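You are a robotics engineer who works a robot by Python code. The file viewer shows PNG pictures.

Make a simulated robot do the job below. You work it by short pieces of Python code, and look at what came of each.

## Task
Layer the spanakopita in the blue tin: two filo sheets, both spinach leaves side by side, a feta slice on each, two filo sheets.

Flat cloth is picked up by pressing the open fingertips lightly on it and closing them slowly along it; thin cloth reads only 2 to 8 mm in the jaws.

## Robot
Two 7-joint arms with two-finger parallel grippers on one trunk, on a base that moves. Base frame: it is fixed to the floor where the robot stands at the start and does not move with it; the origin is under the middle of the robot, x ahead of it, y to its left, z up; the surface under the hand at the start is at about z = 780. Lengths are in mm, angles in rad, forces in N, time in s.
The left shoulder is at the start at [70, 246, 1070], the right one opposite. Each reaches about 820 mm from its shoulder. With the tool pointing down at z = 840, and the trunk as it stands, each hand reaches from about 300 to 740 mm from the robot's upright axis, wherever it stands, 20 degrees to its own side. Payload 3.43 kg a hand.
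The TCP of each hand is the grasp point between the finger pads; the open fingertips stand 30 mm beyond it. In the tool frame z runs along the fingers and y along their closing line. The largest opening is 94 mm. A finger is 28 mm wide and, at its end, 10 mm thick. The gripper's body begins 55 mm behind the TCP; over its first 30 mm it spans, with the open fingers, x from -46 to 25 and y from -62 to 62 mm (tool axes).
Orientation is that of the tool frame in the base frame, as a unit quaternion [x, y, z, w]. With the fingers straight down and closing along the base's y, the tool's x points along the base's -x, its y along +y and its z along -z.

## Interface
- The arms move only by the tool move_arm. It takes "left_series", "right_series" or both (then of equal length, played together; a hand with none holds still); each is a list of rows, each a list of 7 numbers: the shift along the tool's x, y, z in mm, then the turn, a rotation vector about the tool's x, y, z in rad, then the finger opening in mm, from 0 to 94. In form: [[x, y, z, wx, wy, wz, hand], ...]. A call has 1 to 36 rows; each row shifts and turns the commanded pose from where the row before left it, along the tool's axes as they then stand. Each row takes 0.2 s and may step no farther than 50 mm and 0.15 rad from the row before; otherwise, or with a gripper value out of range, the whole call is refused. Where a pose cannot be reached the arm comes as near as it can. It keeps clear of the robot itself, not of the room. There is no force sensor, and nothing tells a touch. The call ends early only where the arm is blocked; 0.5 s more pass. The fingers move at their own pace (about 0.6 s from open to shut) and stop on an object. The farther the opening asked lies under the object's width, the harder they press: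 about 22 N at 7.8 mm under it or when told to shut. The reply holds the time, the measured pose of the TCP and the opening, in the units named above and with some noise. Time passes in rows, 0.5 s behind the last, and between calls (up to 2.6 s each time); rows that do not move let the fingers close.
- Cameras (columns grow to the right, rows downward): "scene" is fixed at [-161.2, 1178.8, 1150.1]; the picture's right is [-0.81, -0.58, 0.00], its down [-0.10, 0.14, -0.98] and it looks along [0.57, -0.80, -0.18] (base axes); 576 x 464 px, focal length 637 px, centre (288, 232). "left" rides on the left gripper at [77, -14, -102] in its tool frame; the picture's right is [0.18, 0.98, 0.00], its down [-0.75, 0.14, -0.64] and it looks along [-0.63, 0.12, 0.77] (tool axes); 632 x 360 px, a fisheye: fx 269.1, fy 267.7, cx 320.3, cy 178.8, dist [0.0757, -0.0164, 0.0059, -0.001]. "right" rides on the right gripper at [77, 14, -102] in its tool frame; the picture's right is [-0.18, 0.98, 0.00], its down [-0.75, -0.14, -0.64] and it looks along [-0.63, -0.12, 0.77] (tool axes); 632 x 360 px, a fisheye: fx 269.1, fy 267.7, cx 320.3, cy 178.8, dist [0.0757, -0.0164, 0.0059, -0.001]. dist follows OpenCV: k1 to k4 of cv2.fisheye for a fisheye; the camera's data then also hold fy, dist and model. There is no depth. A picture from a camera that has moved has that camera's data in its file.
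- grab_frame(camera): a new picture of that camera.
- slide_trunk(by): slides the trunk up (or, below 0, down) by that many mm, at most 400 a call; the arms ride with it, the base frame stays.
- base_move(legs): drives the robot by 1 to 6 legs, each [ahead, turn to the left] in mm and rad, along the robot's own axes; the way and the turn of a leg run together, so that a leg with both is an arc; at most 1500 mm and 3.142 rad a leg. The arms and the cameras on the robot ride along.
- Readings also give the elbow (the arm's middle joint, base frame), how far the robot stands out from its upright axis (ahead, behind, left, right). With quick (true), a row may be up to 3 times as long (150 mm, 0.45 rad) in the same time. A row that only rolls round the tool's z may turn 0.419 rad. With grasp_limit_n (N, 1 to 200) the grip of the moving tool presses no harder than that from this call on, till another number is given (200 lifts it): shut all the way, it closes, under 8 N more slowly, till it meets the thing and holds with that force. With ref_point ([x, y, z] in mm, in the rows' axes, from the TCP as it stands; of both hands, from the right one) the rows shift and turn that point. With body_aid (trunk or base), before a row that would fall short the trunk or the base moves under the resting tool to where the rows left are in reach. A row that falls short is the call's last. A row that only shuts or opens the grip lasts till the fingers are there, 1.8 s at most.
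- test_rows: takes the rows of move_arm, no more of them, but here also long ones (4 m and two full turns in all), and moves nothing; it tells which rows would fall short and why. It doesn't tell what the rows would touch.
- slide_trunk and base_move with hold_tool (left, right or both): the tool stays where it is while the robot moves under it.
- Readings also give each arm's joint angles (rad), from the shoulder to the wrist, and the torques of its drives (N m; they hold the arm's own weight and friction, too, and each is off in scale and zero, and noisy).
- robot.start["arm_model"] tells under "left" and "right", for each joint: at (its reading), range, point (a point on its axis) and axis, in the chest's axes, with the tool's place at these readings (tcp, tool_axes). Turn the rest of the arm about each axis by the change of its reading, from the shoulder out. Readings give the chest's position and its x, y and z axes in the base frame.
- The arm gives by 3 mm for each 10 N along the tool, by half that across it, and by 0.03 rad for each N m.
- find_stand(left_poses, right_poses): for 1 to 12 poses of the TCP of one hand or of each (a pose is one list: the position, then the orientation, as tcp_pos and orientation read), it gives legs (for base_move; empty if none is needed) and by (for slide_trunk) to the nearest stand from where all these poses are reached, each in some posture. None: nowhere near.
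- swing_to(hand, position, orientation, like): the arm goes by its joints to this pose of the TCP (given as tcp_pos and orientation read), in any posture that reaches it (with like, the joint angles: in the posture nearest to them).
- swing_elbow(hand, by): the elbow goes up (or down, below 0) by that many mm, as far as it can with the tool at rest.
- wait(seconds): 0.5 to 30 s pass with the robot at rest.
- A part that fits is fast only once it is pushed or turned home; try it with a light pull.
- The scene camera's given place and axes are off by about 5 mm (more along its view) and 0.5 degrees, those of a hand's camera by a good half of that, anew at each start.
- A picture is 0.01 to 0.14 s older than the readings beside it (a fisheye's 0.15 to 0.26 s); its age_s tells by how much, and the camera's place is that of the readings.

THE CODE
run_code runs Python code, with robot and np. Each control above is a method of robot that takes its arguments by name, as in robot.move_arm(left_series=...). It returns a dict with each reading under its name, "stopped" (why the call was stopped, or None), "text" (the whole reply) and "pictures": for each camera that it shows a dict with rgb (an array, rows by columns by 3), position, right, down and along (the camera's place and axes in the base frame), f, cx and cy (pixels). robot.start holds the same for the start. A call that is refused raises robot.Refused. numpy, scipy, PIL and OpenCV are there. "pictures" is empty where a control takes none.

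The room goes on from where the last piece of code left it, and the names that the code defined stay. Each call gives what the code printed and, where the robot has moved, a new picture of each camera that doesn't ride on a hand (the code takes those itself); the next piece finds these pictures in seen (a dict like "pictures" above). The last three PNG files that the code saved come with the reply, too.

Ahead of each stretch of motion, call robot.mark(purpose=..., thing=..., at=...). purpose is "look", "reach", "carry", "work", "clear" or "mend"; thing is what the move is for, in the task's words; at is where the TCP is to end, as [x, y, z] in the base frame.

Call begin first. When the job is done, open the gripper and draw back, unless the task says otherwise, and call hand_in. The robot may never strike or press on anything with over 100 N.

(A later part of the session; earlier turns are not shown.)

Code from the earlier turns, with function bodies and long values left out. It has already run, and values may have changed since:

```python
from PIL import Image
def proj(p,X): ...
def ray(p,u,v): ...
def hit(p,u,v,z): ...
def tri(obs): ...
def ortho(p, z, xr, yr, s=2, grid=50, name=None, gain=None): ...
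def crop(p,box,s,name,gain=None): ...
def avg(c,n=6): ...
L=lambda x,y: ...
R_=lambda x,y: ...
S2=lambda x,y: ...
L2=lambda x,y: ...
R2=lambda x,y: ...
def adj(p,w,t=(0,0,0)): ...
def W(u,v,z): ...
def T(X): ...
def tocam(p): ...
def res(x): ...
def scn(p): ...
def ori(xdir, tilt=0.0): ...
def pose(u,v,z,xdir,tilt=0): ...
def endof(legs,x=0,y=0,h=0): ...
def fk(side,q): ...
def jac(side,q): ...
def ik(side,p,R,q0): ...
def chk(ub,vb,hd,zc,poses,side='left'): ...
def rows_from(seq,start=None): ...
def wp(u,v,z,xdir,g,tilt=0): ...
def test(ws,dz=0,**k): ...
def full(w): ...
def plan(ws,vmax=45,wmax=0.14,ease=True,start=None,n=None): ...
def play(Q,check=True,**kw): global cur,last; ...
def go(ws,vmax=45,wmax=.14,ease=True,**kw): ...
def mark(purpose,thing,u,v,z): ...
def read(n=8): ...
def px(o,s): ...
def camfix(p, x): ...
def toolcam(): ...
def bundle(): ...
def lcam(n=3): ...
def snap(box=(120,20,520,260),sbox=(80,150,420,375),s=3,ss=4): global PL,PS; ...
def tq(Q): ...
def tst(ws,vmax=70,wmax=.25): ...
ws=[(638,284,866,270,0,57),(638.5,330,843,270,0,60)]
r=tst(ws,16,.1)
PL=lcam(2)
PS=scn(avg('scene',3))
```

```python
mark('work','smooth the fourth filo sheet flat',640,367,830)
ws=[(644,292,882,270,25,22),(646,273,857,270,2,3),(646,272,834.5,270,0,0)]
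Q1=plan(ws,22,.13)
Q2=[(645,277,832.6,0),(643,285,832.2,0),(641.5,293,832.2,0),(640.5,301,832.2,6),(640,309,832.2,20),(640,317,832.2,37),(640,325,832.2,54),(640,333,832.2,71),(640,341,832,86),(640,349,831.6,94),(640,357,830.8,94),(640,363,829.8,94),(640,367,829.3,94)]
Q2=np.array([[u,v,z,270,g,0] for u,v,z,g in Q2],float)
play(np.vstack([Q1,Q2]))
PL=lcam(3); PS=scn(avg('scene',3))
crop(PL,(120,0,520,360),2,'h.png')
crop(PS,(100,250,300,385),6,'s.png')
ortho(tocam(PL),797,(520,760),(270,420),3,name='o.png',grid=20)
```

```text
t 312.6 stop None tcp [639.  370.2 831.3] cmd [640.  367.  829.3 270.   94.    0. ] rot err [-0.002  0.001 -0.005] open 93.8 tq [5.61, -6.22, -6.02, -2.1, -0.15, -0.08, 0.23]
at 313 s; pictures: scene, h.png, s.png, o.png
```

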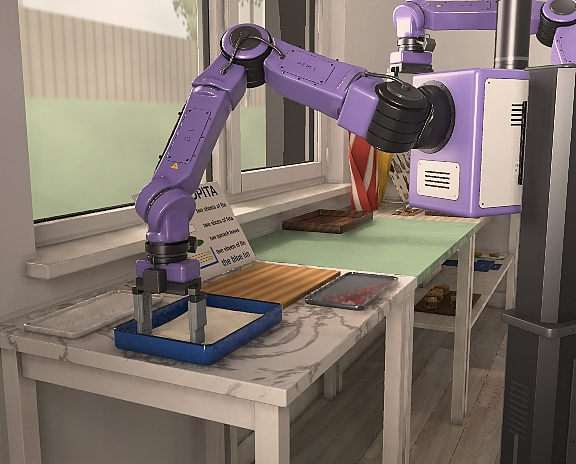

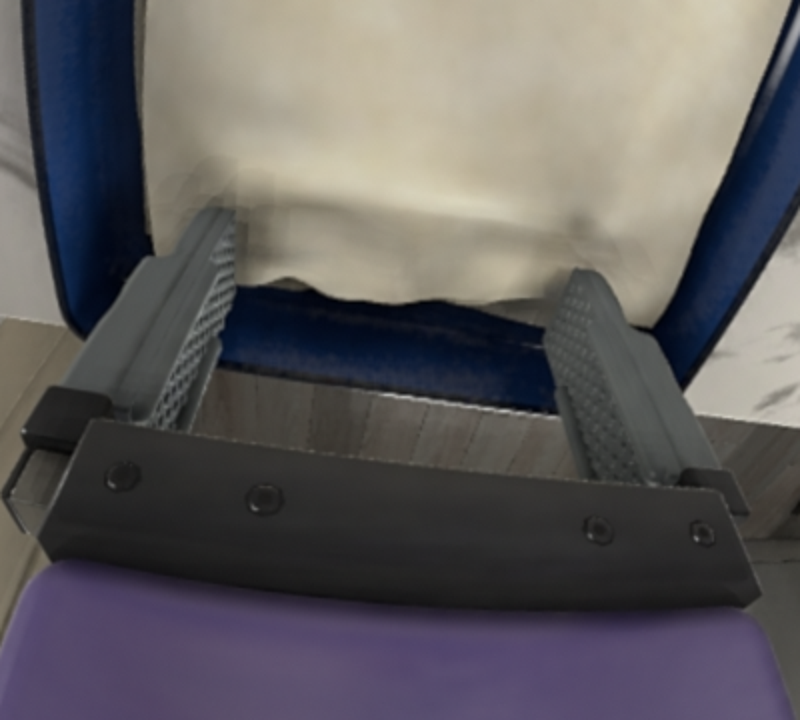

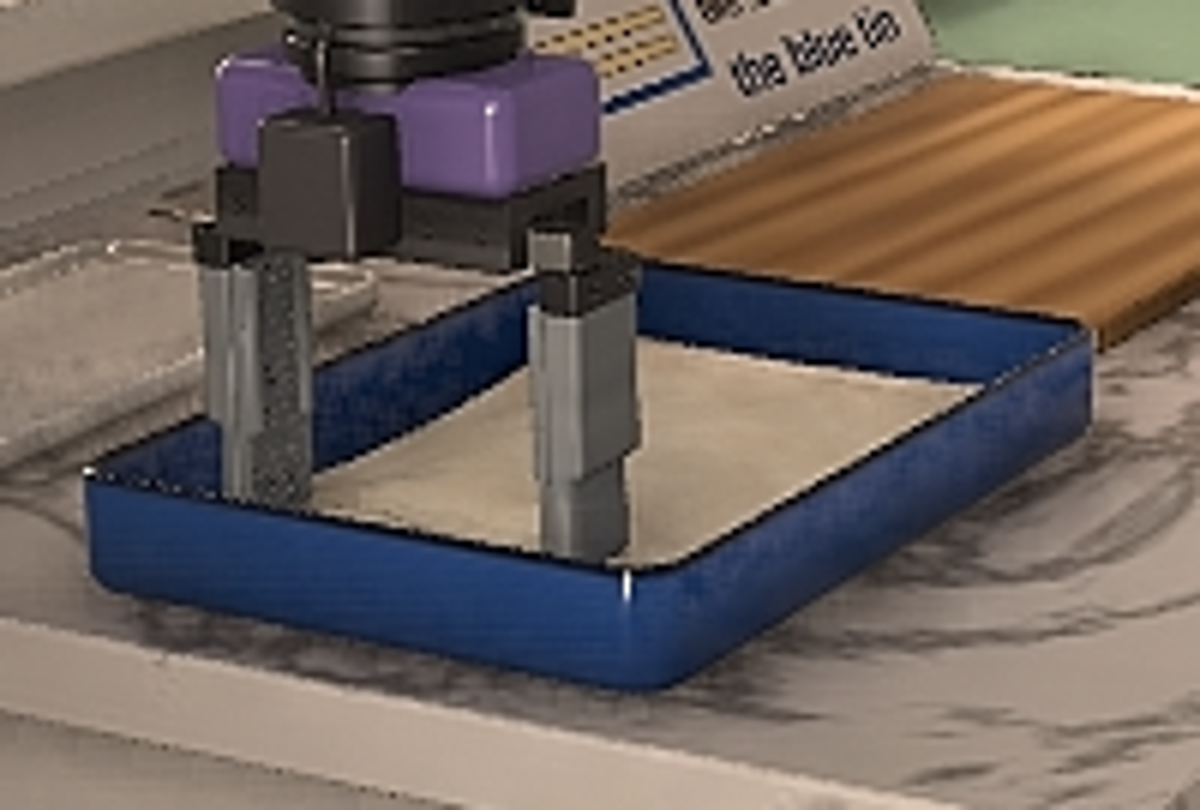

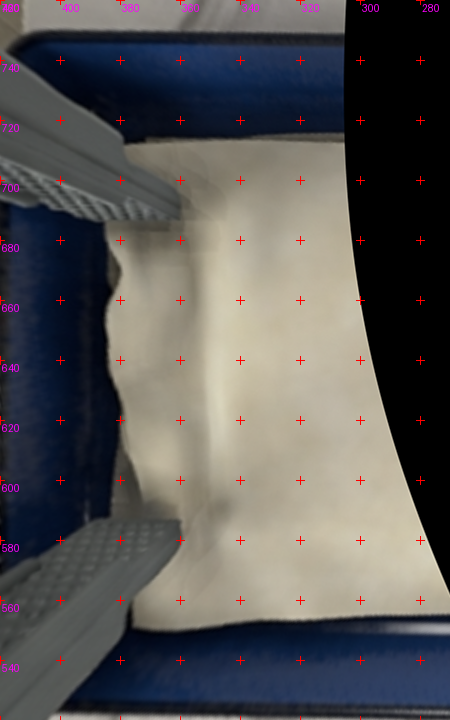

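```python
ws=[(640,367,842,270,94,0),(638,350,885,270,94,3),(632,255,965,270,94,15)]
r=tst(ws,36,.13); print(r)
if 'every row' in r[1]:
    mark('clear','the finished spanakopita',632,255,965)
    go(ws,vmax=36,wmax=.13)
PL=lcam(4); PS=scn(avg('scene',4))
crop(PL,(120,0,520,360),3,'h.png')
crop(PS,(10,170,430,400),3,'s.png')
ortho(tocam(PL),797,(520,760),(130,420),3,name='o.png',grid=20)
```

```text
(6, 'every row is in reach')
t 314.6 stop None tcp [631.4 255.8 968.7] cmd [632. 255. 965. 270.  94.  15.] rot err [ 0.004 -0.001 -0.004] open 93.8 tq [7.17, -6.39, -5.22, -3.74, -0.07, -0.27, 0.22]
at 315 s; pictures: scene, h.png, s.png, o.png
```

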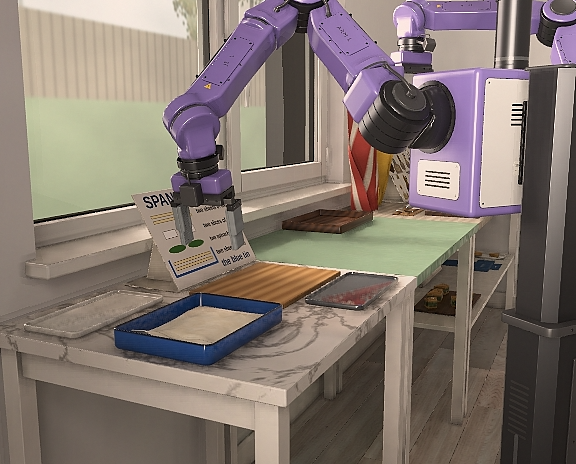

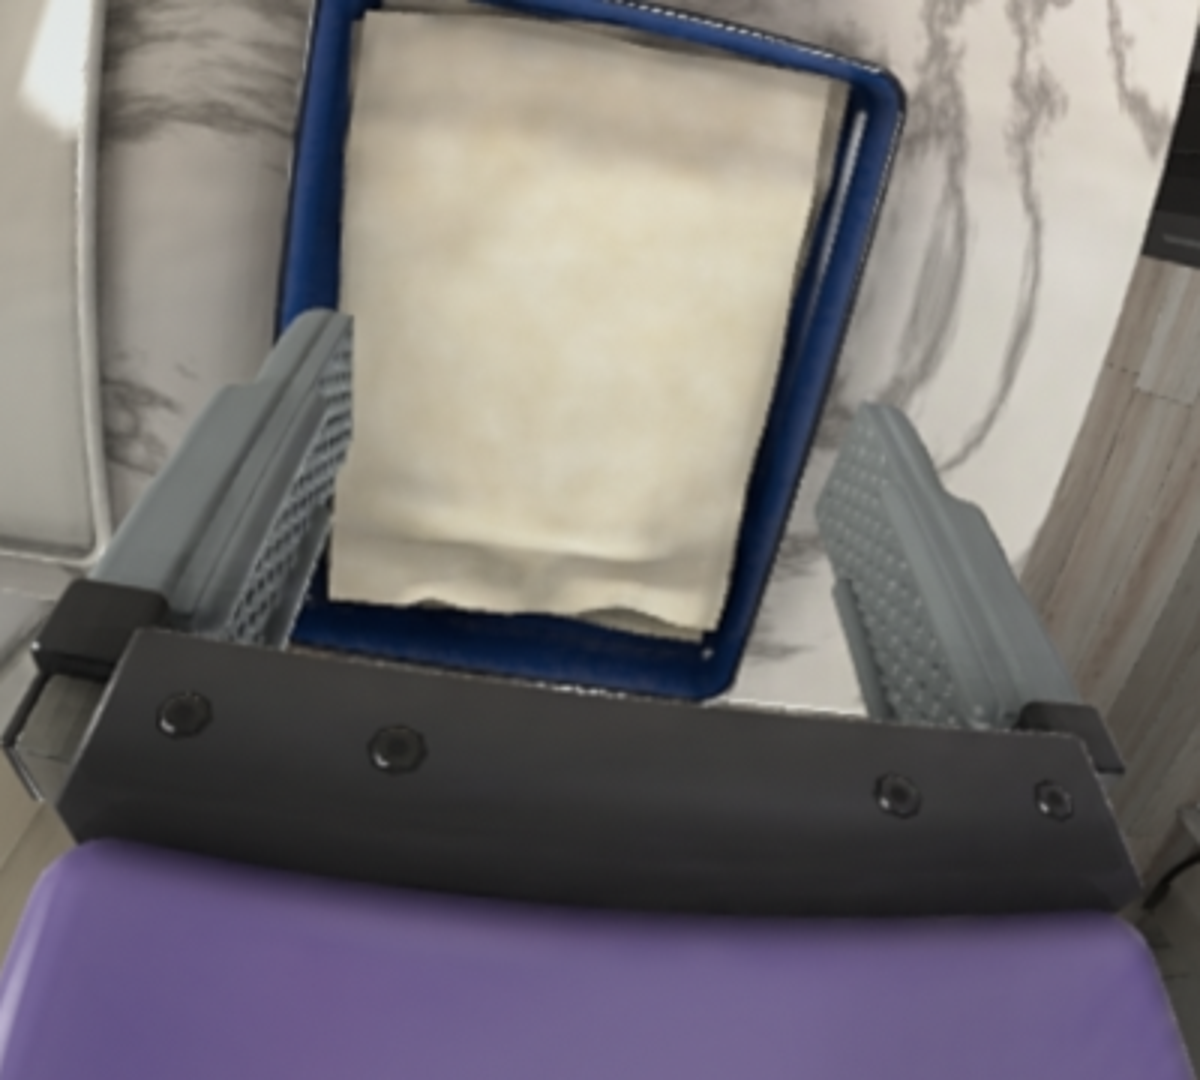

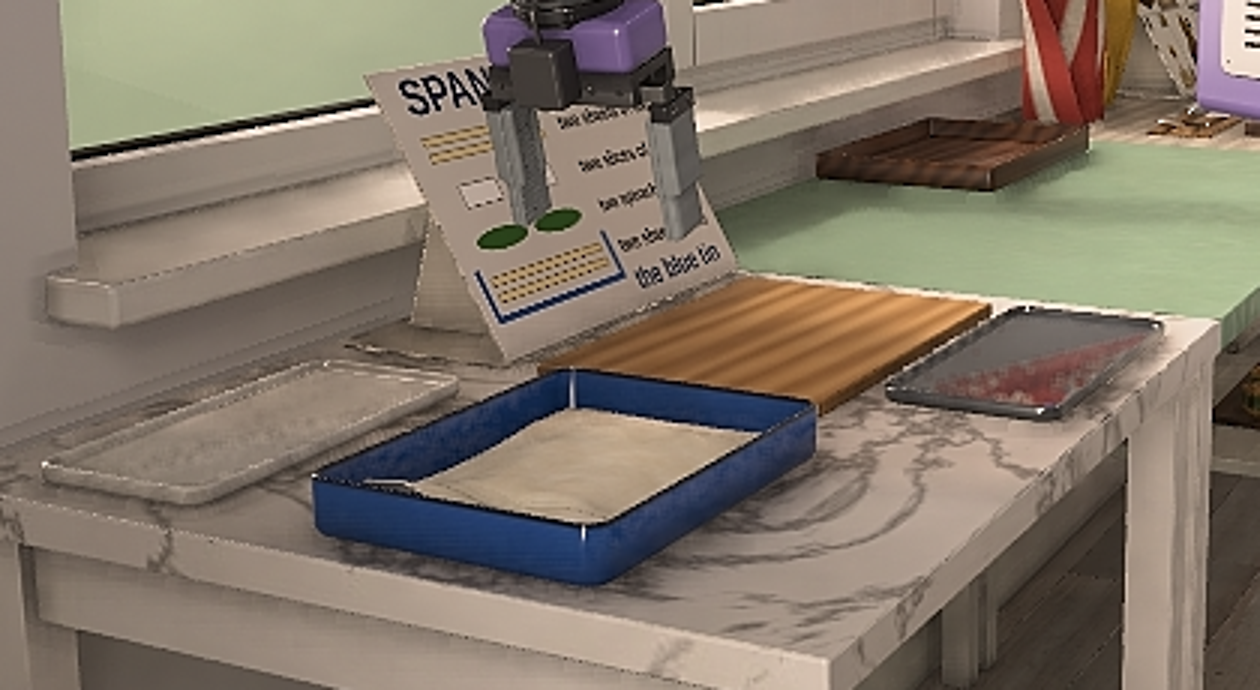

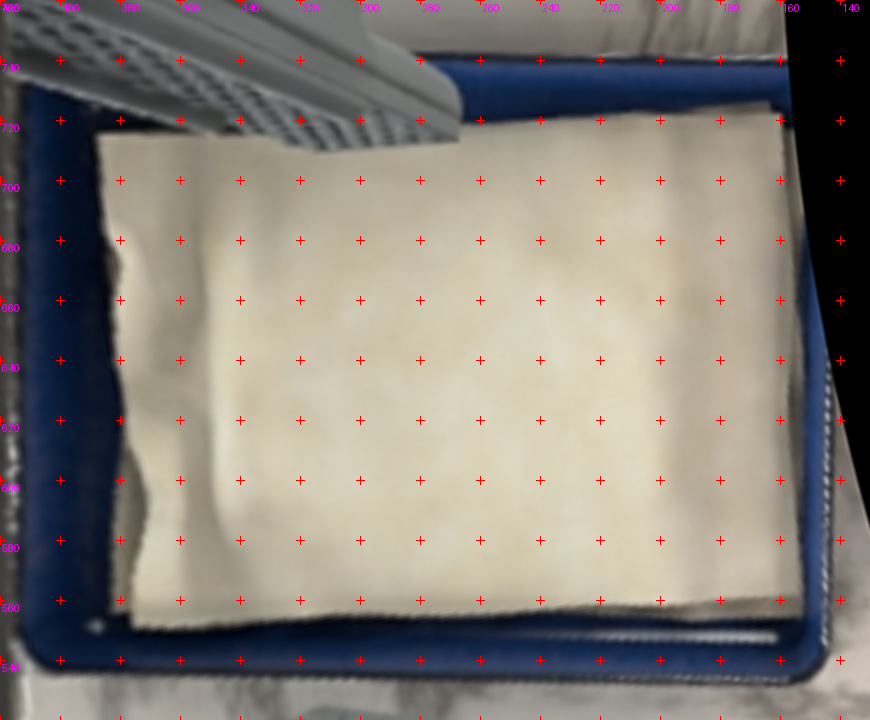

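```python
PS=scn(avg('scene',8))
crop(PS,(108,305,188,355),12,'s.png')
st=robot.start['pictures']['scene']
a=Image.fromarray(st['rgb']).crop((10,170,430,400)).resize((1260,690),Image.BICUBIC); a.save('st.png')
S=tocam(PS); L=tocam(PL)
c=np.array([716,386.5,797.]); d=c-L['position']
for z in (792,796,800,804,808,812):
    q=L['position']+d*(z-L['position'][2])/d[2]; uv=proj(S,q)
    print(z,q.round(0),((np.array(uv).ravel()+.5-[108,305])*12).round(0))
```

```text
792 [717. 390. 792.] [174. 449.]
796 [716. 387. 796.] [190. 417.]
800 [715. 385. 800.] [206. 385.]
804 [714. 382. 804.] [222. 353.]
808 [713. 380. 808.] [238. 321.]
812 [712. 377. 812.] [254. 289.]
at 315 s; pictures: s.png, st.png
```

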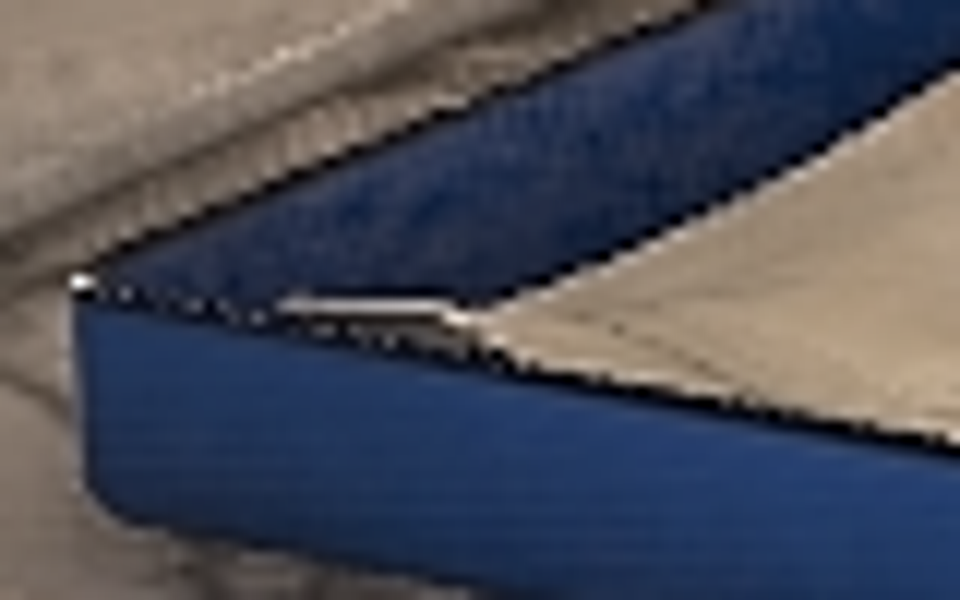

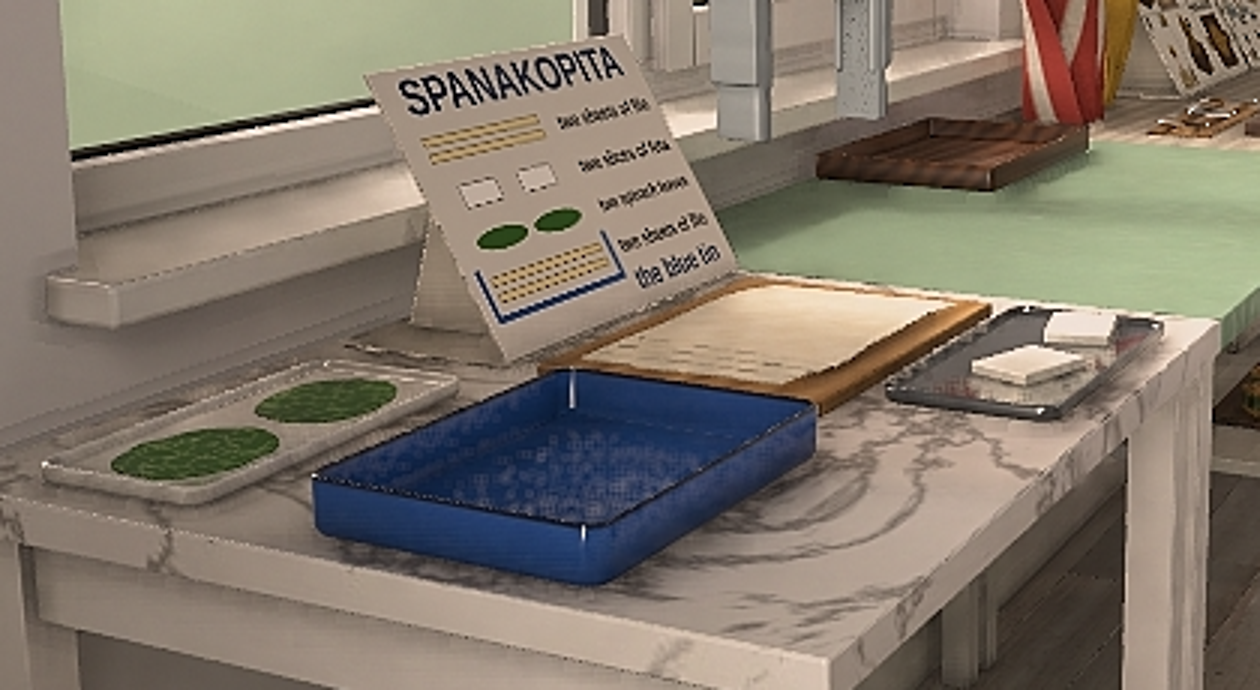

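Request:
hand_in()

```text
Handed in.
```

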